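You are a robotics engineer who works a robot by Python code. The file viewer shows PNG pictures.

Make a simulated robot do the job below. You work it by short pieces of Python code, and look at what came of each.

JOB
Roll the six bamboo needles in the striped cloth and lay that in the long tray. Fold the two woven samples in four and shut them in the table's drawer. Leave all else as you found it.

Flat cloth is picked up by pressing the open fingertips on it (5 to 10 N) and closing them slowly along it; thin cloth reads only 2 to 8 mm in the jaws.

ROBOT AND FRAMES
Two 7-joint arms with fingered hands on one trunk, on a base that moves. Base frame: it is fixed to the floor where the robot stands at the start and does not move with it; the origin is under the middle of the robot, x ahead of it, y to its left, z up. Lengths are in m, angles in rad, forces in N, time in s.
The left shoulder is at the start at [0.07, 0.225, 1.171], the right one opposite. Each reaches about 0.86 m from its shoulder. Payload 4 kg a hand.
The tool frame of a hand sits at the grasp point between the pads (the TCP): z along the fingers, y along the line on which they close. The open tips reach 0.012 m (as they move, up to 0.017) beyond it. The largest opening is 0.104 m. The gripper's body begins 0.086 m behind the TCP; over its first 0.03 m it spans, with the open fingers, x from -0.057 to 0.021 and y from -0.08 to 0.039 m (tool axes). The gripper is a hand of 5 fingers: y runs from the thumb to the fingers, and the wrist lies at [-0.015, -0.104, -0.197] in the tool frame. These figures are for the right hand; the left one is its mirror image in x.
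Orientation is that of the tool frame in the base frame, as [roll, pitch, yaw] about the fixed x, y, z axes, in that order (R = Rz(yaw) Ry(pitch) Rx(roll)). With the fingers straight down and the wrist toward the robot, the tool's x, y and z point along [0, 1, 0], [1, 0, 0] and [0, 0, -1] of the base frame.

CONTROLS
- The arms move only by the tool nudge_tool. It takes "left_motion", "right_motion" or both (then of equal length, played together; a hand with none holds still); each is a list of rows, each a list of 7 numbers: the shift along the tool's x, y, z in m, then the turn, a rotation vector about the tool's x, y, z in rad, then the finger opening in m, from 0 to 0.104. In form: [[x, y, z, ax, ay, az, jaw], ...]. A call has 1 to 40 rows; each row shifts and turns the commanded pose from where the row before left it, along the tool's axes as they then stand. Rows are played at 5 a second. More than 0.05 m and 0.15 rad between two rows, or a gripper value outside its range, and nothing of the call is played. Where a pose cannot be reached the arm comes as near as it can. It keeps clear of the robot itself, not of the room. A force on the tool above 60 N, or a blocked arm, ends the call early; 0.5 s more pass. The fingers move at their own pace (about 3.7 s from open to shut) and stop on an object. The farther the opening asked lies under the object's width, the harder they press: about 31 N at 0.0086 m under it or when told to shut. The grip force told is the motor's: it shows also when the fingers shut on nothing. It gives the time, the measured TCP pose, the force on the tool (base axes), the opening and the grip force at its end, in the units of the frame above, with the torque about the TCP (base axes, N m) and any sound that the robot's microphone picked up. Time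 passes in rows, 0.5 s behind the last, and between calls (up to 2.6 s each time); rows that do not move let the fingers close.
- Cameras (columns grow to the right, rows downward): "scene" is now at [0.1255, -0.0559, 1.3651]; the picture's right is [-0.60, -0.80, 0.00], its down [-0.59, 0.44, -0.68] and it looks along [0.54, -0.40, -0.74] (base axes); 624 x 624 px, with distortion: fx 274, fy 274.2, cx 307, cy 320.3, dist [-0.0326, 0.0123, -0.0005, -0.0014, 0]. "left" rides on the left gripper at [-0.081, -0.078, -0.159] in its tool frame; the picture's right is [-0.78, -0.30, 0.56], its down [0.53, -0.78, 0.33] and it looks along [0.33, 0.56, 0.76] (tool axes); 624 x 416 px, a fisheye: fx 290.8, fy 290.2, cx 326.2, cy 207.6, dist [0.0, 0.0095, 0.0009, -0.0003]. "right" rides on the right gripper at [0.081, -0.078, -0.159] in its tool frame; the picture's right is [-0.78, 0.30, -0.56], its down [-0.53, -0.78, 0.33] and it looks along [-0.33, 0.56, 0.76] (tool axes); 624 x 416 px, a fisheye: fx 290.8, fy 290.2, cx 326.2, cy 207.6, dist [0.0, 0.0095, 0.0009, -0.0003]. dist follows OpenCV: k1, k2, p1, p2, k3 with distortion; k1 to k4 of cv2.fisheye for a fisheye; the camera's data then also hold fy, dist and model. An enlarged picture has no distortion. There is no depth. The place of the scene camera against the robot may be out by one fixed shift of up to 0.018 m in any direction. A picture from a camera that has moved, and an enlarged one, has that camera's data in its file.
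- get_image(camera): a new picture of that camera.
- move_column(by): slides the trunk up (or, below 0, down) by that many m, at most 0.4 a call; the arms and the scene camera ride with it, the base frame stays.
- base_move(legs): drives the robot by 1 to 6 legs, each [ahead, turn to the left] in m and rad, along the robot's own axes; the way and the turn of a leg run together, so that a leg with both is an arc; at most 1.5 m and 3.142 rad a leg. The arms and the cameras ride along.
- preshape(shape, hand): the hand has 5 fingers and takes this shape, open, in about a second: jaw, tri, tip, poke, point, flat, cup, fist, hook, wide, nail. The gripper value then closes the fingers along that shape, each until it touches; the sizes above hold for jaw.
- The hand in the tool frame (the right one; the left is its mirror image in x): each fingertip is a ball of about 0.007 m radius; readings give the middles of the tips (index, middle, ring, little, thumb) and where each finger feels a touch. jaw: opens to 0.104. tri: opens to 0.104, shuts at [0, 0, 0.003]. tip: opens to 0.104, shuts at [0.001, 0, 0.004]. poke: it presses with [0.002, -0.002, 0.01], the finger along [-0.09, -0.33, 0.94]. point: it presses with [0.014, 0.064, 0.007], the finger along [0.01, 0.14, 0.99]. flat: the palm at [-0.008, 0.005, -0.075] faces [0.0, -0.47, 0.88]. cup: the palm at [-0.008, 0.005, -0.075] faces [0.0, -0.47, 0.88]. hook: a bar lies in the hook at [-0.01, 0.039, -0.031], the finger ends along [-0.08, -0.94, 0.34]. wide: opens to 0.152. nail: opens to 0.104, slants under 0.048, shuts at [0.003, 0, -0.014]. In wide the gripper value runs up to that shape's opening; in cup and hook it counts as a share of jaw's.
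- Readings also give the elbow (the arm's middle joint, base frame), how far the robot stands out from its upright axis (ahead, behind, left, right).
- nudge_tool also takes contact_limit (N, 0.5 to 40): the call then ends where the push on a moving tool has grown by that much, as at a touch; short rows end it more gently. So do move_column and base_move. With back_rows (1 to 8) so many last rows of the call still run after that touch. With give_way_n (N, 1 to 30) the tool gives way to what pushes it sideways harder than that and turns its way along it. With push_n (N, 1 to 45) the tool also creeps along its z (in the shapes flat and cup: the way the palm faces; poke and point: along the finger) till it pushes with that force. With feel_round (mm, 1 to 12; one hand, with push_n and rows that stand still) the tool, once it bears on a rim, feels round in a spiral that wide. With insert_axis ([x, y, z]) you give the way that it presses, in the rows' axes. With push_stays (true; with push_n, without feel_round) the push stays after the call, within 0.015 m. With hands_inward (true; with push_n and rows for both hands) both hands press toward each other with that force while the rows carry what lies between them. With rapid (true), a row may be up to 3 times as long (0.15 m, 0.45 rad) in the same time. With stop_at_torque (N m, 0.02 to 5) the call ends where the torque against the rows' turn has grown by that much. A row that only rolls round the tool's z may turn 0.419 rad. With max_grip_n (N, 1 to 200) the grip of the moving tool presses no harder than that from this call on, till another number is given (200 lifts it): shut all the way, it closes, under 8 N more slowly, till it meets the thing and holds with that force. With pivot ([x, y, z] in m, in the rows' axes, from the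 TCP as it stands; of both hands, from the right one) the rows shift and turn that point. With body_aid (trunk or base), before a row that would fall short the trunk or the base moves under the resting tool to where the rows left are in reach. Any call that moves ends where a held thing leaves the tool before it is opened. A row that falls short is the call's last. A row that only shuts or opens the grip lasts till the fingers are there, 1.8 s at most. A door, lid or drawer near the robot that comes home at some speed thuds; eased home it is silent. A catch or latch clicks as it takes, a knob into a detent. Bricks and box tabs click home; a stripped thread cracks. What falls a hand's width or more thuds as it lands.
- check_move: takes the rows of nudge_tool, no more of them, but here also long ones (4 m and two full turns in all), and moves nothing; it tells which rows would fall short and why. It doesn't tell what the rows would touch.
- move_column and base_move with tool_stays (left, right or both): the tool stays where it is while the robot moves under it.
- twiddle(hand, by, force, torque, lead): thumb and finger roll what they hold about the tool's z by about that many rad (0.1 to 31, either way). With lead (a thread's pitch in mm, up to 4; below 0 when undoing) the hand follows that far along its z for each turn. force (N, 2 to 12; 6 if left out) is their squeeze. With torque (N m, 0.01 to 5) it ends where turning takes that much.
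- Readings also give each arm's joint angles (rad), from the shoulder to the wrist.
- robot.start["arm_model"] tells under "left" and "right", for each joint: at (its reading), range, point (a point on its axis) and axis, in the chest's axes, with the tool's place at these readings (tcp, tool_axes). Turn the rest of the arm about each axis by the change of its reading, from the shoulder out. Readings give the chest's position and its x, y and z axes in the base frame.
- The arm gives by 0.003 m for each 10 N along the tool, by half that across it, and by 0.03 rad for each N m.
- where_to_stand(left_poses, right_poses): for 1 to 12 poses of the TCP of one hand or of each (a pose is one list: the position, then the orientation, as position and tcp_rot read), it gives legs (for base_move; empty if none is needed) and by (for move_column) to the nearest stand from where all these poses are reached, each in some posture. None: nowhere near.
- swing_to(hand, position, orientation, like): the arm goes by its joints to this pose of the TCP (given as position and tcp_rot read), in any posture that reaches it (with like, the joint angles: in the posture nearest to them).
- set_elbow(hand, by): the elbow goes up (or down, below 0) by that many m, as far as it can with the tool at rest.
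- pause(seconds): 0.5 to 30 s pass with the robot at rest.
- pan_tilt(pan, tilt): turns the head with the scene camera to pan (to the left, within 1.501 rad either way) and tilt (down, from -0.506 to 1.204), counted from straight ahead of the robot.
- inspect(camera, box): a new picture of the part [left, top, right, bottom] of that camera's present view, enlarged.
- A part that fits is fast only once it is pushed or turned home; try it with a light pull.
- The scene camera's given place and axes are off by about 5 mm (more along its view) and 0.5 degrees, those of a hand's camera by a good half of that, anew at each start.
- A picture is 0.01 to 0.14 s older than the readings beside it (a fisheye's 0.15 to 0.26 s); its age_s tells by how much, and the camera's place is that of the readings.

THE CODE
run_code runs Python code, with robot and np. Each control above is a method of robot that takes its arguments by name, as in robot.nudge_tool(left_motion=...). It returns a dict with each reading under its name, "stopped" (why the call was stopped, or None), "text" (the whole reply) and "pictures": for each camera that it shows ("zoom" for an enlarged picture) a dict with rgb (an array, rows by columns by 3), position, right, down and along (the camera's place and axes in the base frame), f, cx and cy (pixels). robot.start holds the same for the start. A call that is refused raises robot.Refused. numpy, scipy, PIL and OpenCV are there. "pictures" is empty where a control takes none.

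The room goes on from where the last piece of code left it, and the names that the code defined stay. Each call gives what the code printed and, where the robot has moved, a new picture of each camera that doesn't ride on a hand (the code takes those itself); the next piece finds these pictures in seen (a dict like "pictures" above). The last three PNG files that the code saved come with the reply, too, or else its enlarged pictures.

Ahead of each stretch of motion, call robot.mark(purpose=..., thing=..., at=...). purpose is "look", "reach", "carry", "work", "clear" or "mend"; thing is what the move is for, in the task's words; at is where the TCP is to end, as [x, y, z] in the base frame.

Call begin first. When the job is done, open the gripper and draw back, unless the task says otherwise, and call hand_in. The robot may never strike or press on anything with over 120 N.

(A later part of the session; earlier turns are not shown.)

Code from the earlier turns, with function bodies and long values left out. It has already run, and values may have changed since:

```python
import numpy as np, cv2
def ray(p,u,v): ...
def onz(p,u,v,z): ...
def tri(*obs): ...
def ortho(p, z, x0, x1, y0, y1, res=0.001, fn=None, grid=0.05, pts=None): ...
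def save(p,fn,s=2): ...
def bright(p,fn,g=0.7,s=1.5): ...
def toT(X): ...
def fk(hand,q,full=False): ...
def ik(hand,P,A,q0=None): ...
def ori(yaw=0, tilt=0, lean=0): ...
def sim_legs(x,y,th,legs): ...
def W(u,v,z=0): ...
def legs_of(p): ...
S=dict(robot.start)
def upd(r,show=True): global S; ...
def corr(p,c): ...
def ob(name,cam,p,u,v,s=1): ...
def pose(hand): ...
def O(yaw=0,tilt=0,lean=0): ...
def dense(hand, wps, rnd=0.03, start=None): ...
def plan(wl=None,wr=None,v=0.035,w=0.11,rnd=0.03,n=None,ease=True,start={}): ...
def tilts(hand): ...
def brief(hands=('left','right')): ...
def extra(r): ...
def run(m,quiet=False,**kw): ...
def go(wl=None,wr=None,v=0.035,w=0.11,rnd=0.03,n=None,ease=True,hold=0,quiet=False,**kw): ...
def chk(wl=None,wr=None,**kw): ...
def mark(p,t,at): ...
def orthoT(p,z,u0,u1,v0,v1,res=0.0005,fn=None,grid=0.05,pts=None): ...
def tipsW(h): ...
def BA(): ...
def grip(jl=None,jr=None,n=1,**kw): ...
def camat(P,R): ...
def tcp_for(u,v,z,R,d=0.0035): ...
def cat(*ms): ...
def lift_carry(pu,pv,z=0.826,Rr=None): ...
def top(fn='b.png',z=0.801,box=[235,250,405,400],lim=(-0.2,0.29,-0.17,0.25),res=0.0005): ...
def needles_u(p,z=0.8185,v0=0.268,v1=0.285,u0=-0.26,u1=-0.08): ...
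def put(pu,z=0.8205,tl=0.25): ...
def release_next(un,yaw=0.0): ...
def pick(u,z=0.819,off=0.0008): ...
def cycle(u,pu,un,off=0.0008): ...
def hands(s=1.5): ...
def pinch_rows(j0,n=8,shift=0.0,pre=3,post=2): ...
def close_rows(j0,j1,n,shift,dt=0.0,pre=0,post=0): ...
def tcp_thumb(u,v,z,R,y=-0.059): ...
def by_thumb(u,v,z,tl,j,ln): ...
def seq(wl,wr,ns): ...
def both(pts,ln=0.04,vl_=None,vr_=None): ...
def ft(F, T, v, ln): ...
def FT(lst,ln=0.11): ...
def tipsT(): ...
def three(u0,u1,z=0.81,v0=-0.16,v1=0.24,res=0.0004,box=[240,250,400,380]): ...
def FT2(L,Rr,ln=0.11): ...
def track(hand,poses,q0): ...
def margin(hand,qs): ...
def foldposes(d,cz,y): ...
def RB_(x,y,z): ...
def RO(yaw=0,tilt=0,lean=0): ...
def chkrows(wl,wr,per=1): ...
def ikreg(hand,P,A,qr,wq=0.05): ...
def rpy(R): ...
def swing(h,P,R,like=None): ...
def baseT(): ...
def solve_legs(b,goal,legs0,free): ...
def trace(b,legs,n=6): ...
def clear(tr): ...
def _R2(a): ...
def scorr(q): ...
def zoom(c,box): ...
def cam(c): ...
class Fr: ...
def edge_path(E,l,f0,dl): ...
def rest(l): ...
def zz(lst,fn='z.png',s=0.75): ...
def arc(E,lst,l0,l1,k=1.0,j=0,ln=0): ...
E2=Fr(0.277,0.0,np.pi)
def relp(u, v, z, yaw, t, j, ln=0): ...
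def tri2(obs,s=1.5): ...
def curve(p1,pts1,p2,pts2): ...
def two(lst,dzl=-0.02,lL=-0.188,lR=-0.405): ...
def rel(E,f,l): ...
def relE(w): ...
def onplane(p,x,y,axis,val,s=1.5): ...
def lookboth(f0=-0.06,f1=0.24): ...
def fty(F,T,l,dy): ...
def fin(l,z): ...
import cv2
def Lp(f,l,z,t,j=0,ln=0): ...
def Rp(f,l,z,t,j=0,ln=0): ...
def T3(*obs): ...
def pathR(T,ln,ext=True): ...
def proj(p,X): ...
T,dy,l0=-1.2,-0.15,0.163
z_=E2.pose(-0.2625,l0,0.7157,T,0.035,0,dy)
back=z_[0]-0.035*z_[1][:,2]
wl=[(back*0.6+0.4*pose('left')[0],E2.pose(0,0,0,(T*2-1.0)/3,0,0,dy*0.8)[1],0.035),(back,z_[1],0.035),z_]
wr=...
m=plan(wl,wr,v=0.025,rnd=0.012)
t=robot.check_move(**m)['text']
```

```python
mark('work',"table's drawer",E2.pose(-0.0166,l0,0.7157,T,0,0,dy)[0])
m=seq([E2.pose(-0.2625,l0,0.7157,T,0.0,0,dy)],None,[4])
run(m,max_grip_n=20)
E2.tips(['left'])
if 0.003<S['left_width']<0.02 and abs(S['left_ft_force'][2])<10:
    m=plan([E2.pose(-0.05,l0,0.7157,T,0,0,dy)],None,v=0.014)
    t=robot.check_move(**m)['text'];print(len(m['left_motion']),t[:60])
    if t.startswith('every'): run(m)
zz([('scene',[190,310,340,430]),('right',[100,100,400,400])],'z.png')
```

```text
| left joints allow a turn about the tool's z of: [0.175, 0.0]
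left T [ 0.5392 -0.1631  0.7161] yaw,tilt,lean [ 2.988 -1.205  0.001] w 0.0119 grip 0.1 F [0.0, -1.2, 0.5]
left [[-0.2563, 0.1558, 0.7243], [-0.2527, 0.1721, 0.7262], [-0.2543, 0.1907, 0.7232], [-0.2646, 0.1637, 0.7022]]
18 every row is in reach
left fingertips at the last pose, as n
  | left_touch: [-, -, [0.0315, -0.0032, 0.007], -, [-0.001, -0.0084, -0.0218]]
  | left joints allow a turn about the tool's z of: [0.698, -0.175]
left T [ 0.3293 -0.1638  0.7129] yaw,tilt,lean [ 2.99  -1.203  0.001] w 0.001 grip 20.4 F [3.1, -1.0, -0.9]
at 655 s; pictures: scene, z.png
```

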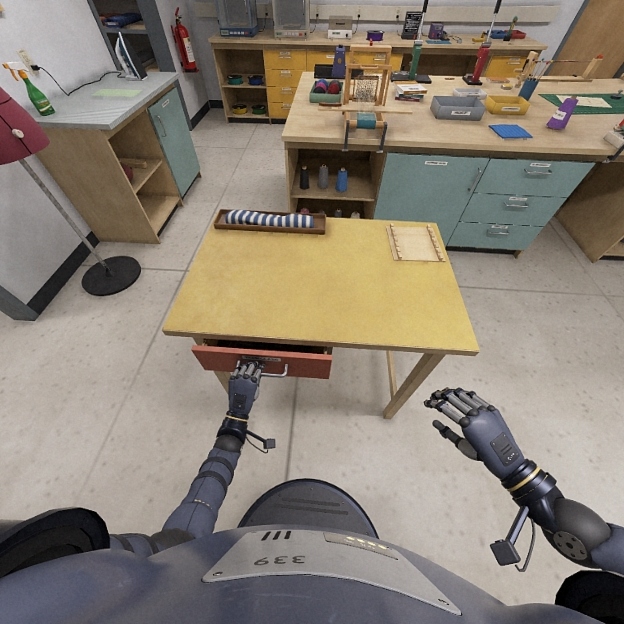

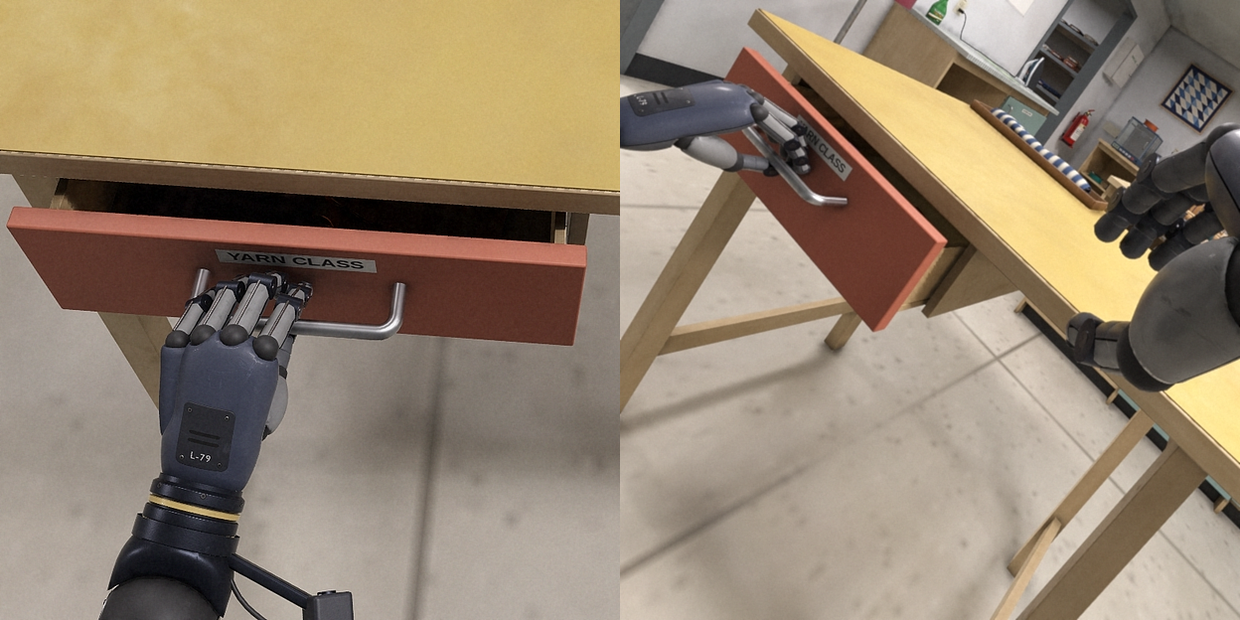

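```python
m=plan([E2.pose(0.006,l0,0.7135,T,0,0,dy)],None,v=0.004,ease=False)
t=robot.check_move(**m)['text'];print(len(m['left_motion']),t[:60])
if t.startswith('every'):
    run(m,contact_limit=8)
print(S['stopped']); print(S['text'][:700]); print(E2.to(pose('left')[0]))
zz([('scene',[190,310,340,430]),('right',[100,100,300,300])],'z.png')
```

```text
15 every row is in reach
left fingertips at the last pose, as n
STOPPED: stopped in row 14 (left hand): the force on the tool changed by as much as was asked; the commanded pose now lies on the row's line, as far along as the tool got
  | left_touch: [-, -, -, -, [-0.0004, -0.0091, -0.0207]]
  | left joints allow a turn about the tool's z of: [0.698, -0.175]
  | heard: click
  | stopped in row 14 (left hand): the force on the tool changed by as much as was asked; the commanded pose now lies on the row's line, as far along as the tool got
left T [ 0.2787 -0.1634  0.7129] yaw,tilt,lean [ 2.99  -1.198 -0.002] w 0.001 grip 19.6 F [-3.3, -2.5, -8.7]
stopped in row 14 (left hand): the force on the tool changed by as much as was asked; the commanded pose now lies on the row's line, as far along as the tool got
clock: 658.1
left_position: [0.9766, -0.5735, 0.7129]
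left_tcp_rot: [1.944, 0.002, -1.904]
left_ft_force: [-3.3, -2.5, -8.7]
left_ft_torque: [0.32, 0.48, -0.22]
left_width: 0.001
left_finger_force: 19.6
left_shape: jaw
left_fingertips: [[-0.006, 0.0039, 0.0015], [0.0108, 0.0009, 0.0022], [0.0266, -0.0005, 0.0008], [0.0432, 0.0028, -0.0127], [0.0004, -0.0054, 0.0013]]
left_touch: [-, -, -, -, [-0.0004, -0.0091, -0.0207]]
left_joint angles: [0.073, -0.049, 0.131, 0.717, 2.836, -1.075, -2.976]
left_elbow: [1.385, -0.688, 0.921]
right_position: [1.2613, -0.2268, 0.9096]
right_tcp_rot: [2.34, 0.002, -1.147]
right_ft_force: [0.2, -0.8, -1.5]
right_ft_torque: [-0.11, 0.1, -0.23]
right_width: 0.0339
[-0.0017  0.1634  0.7129]
at 658 s; pictures: scene, z.png
```

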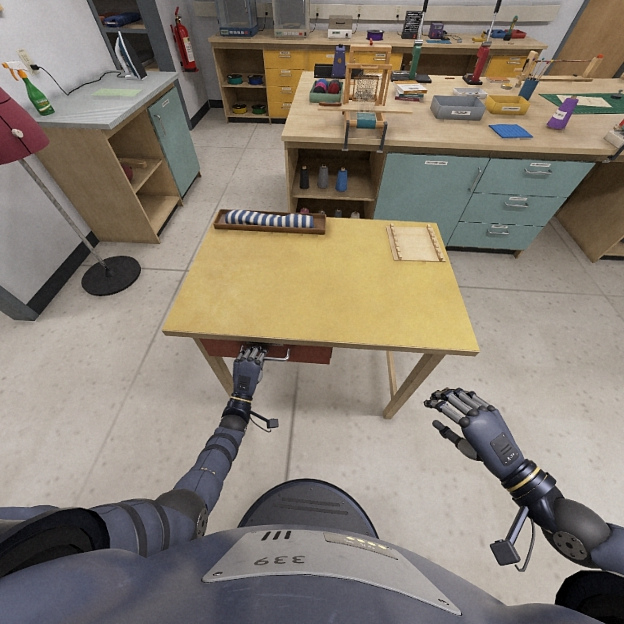

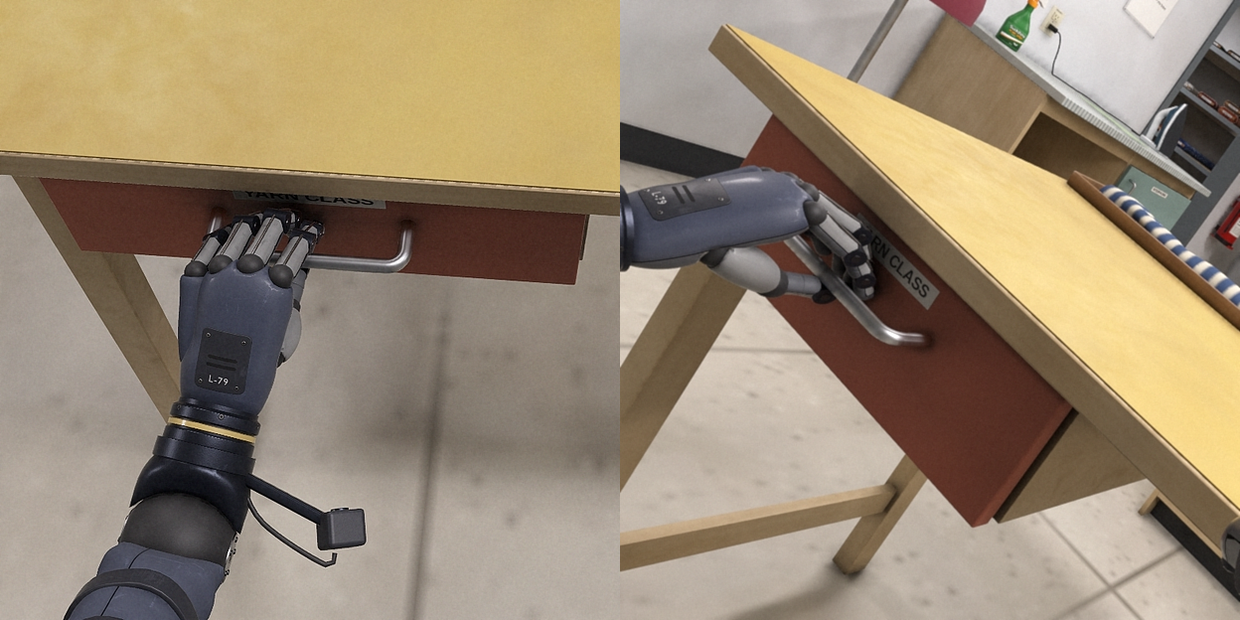

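```python
end=E2.pose(-0.20,0.25,0.84,-1.0,0.05,0,-0.35)
mark('clear',"table's drawer",end[0])
m1=seq([E2.pose(-0.005,l0,0.7135,T,0.04,0,dy),E2.pose(-0.013,l0,0.715,T,0.04,0,dy),E2.pose(-0.06,l0+0.005,0.726,T,0.04,0,dy),E2.pose(-0.13,0.2,0.775,-1.12,0.045,0,-0.25),end],None,[4,4,4,4,5])
t=robot.check_move(**m1)['text'];print(t[:160])
if t.startswith('every'): run(m1)
ims=[]
for c,box in [('scene',[190,325,340,385]),('right',[120,130,260,270])]:
    p=zoom(c,box); im=p['rgb'].copy()
    for f_,col in [(-0.025,(255,0,0)),(-0.035,(0,0,255))]:
        for l_ in np.linspace(0.11,0.215,6):
            u,v=proj(p,E2.P(f_,l_,0.719)); cv2.circle(im,(int(u),int(v)),2,col,-1)
    ims.append(im)
cv2.imwrite('a.png',cv2.resize(np.hstack(ims)[:,:,::-1],None,fx=1.4,fy=1.4))
zz([('scene',[205,195,335,245]),('scene',[375,210,460,275]),('right',[290,130,390,230]),('left',[0,0,624,416])],'z.png')
```

```text
every row is in reach
left fingertips at the last pose, as now bent (base frame): [[1.158, -0.687, 0.843], [1.151, -0.702, 0.842], [1.144, -0.717, 0.842], [1.14
  | left joints allow a turn about the tool's z of: [5.061, -0.873]
left T [ 0.4783 -0.2495  0.8422] yaw,tilt,lean [ 2.798 -1.     0.   ] w 0.0486 grip 0.0 F [-1.2, -0.3, -0.8]
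at 663 s; pictures: scene, a.png, z.png
```

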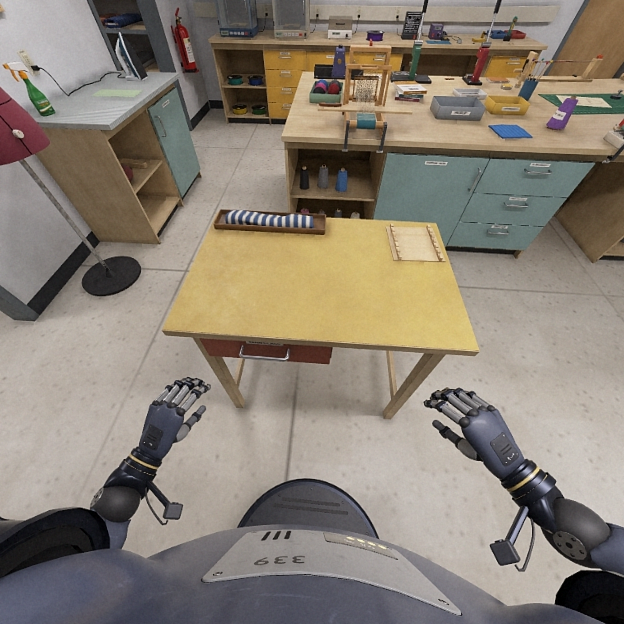

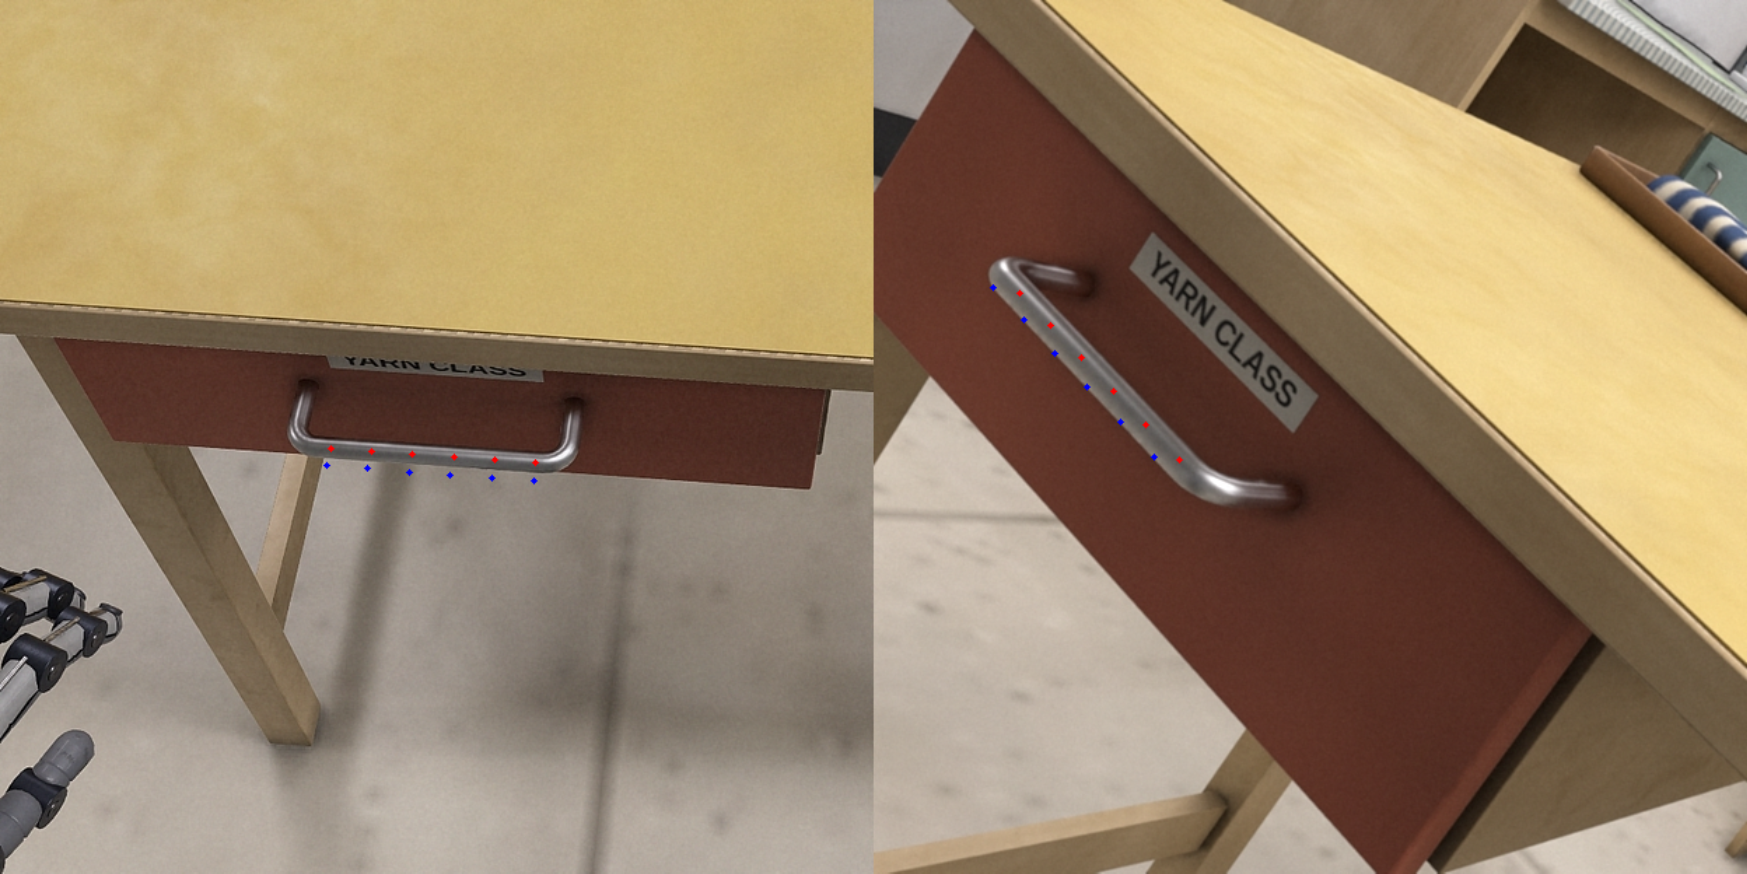

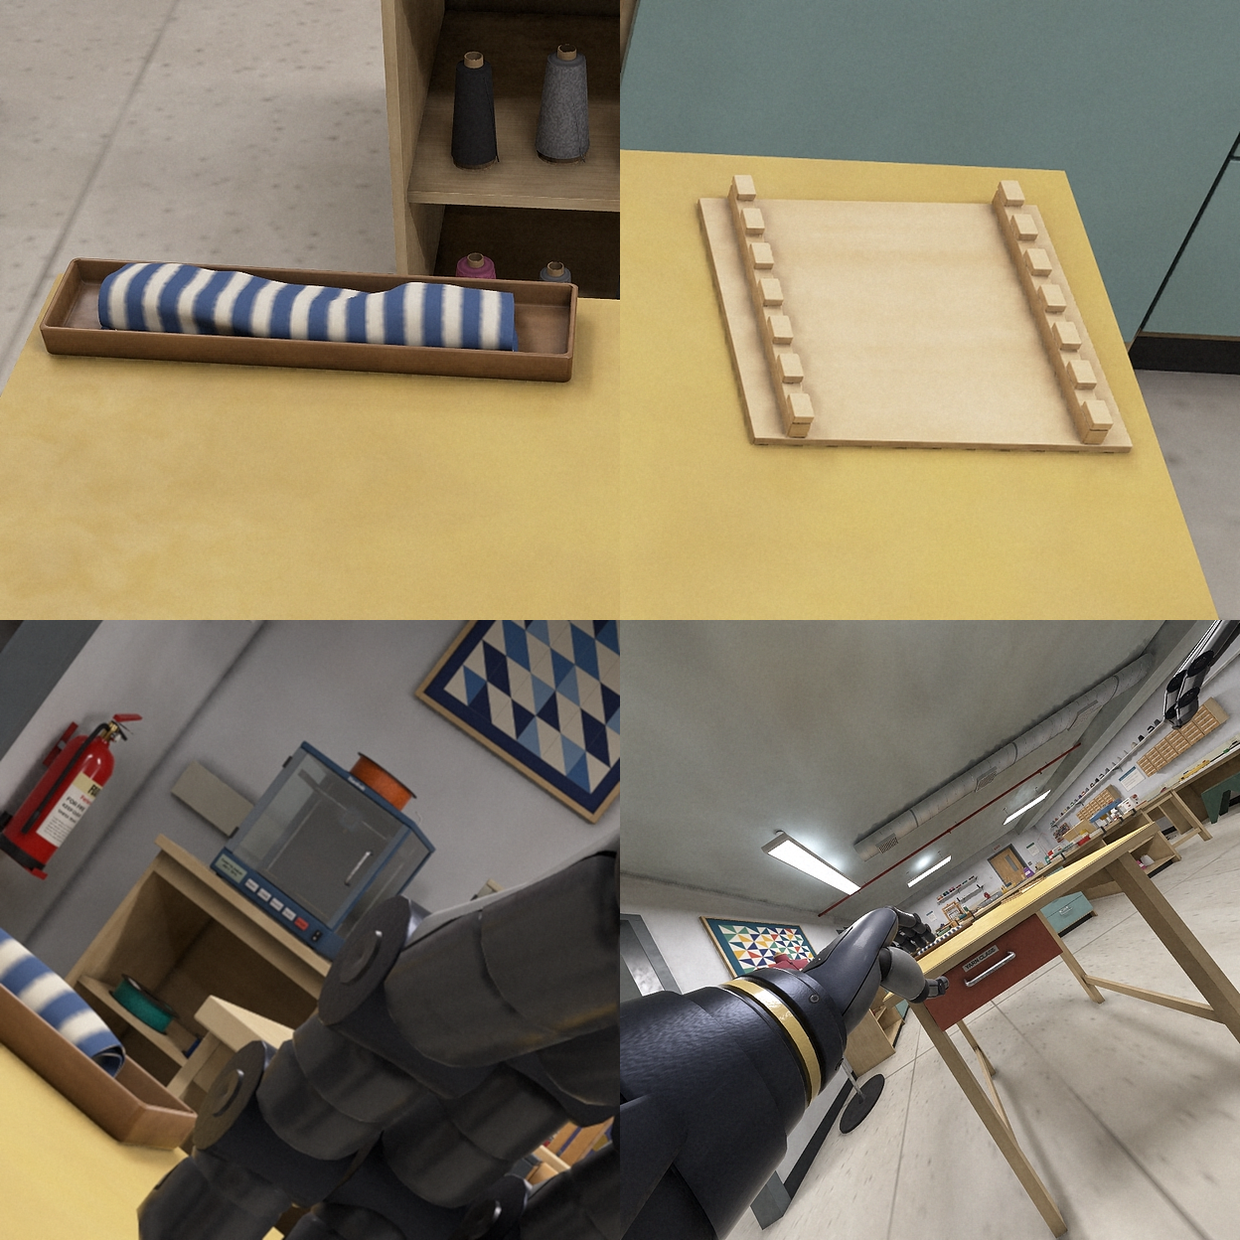

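Request:
hand_in()

```text
Handed in.
```

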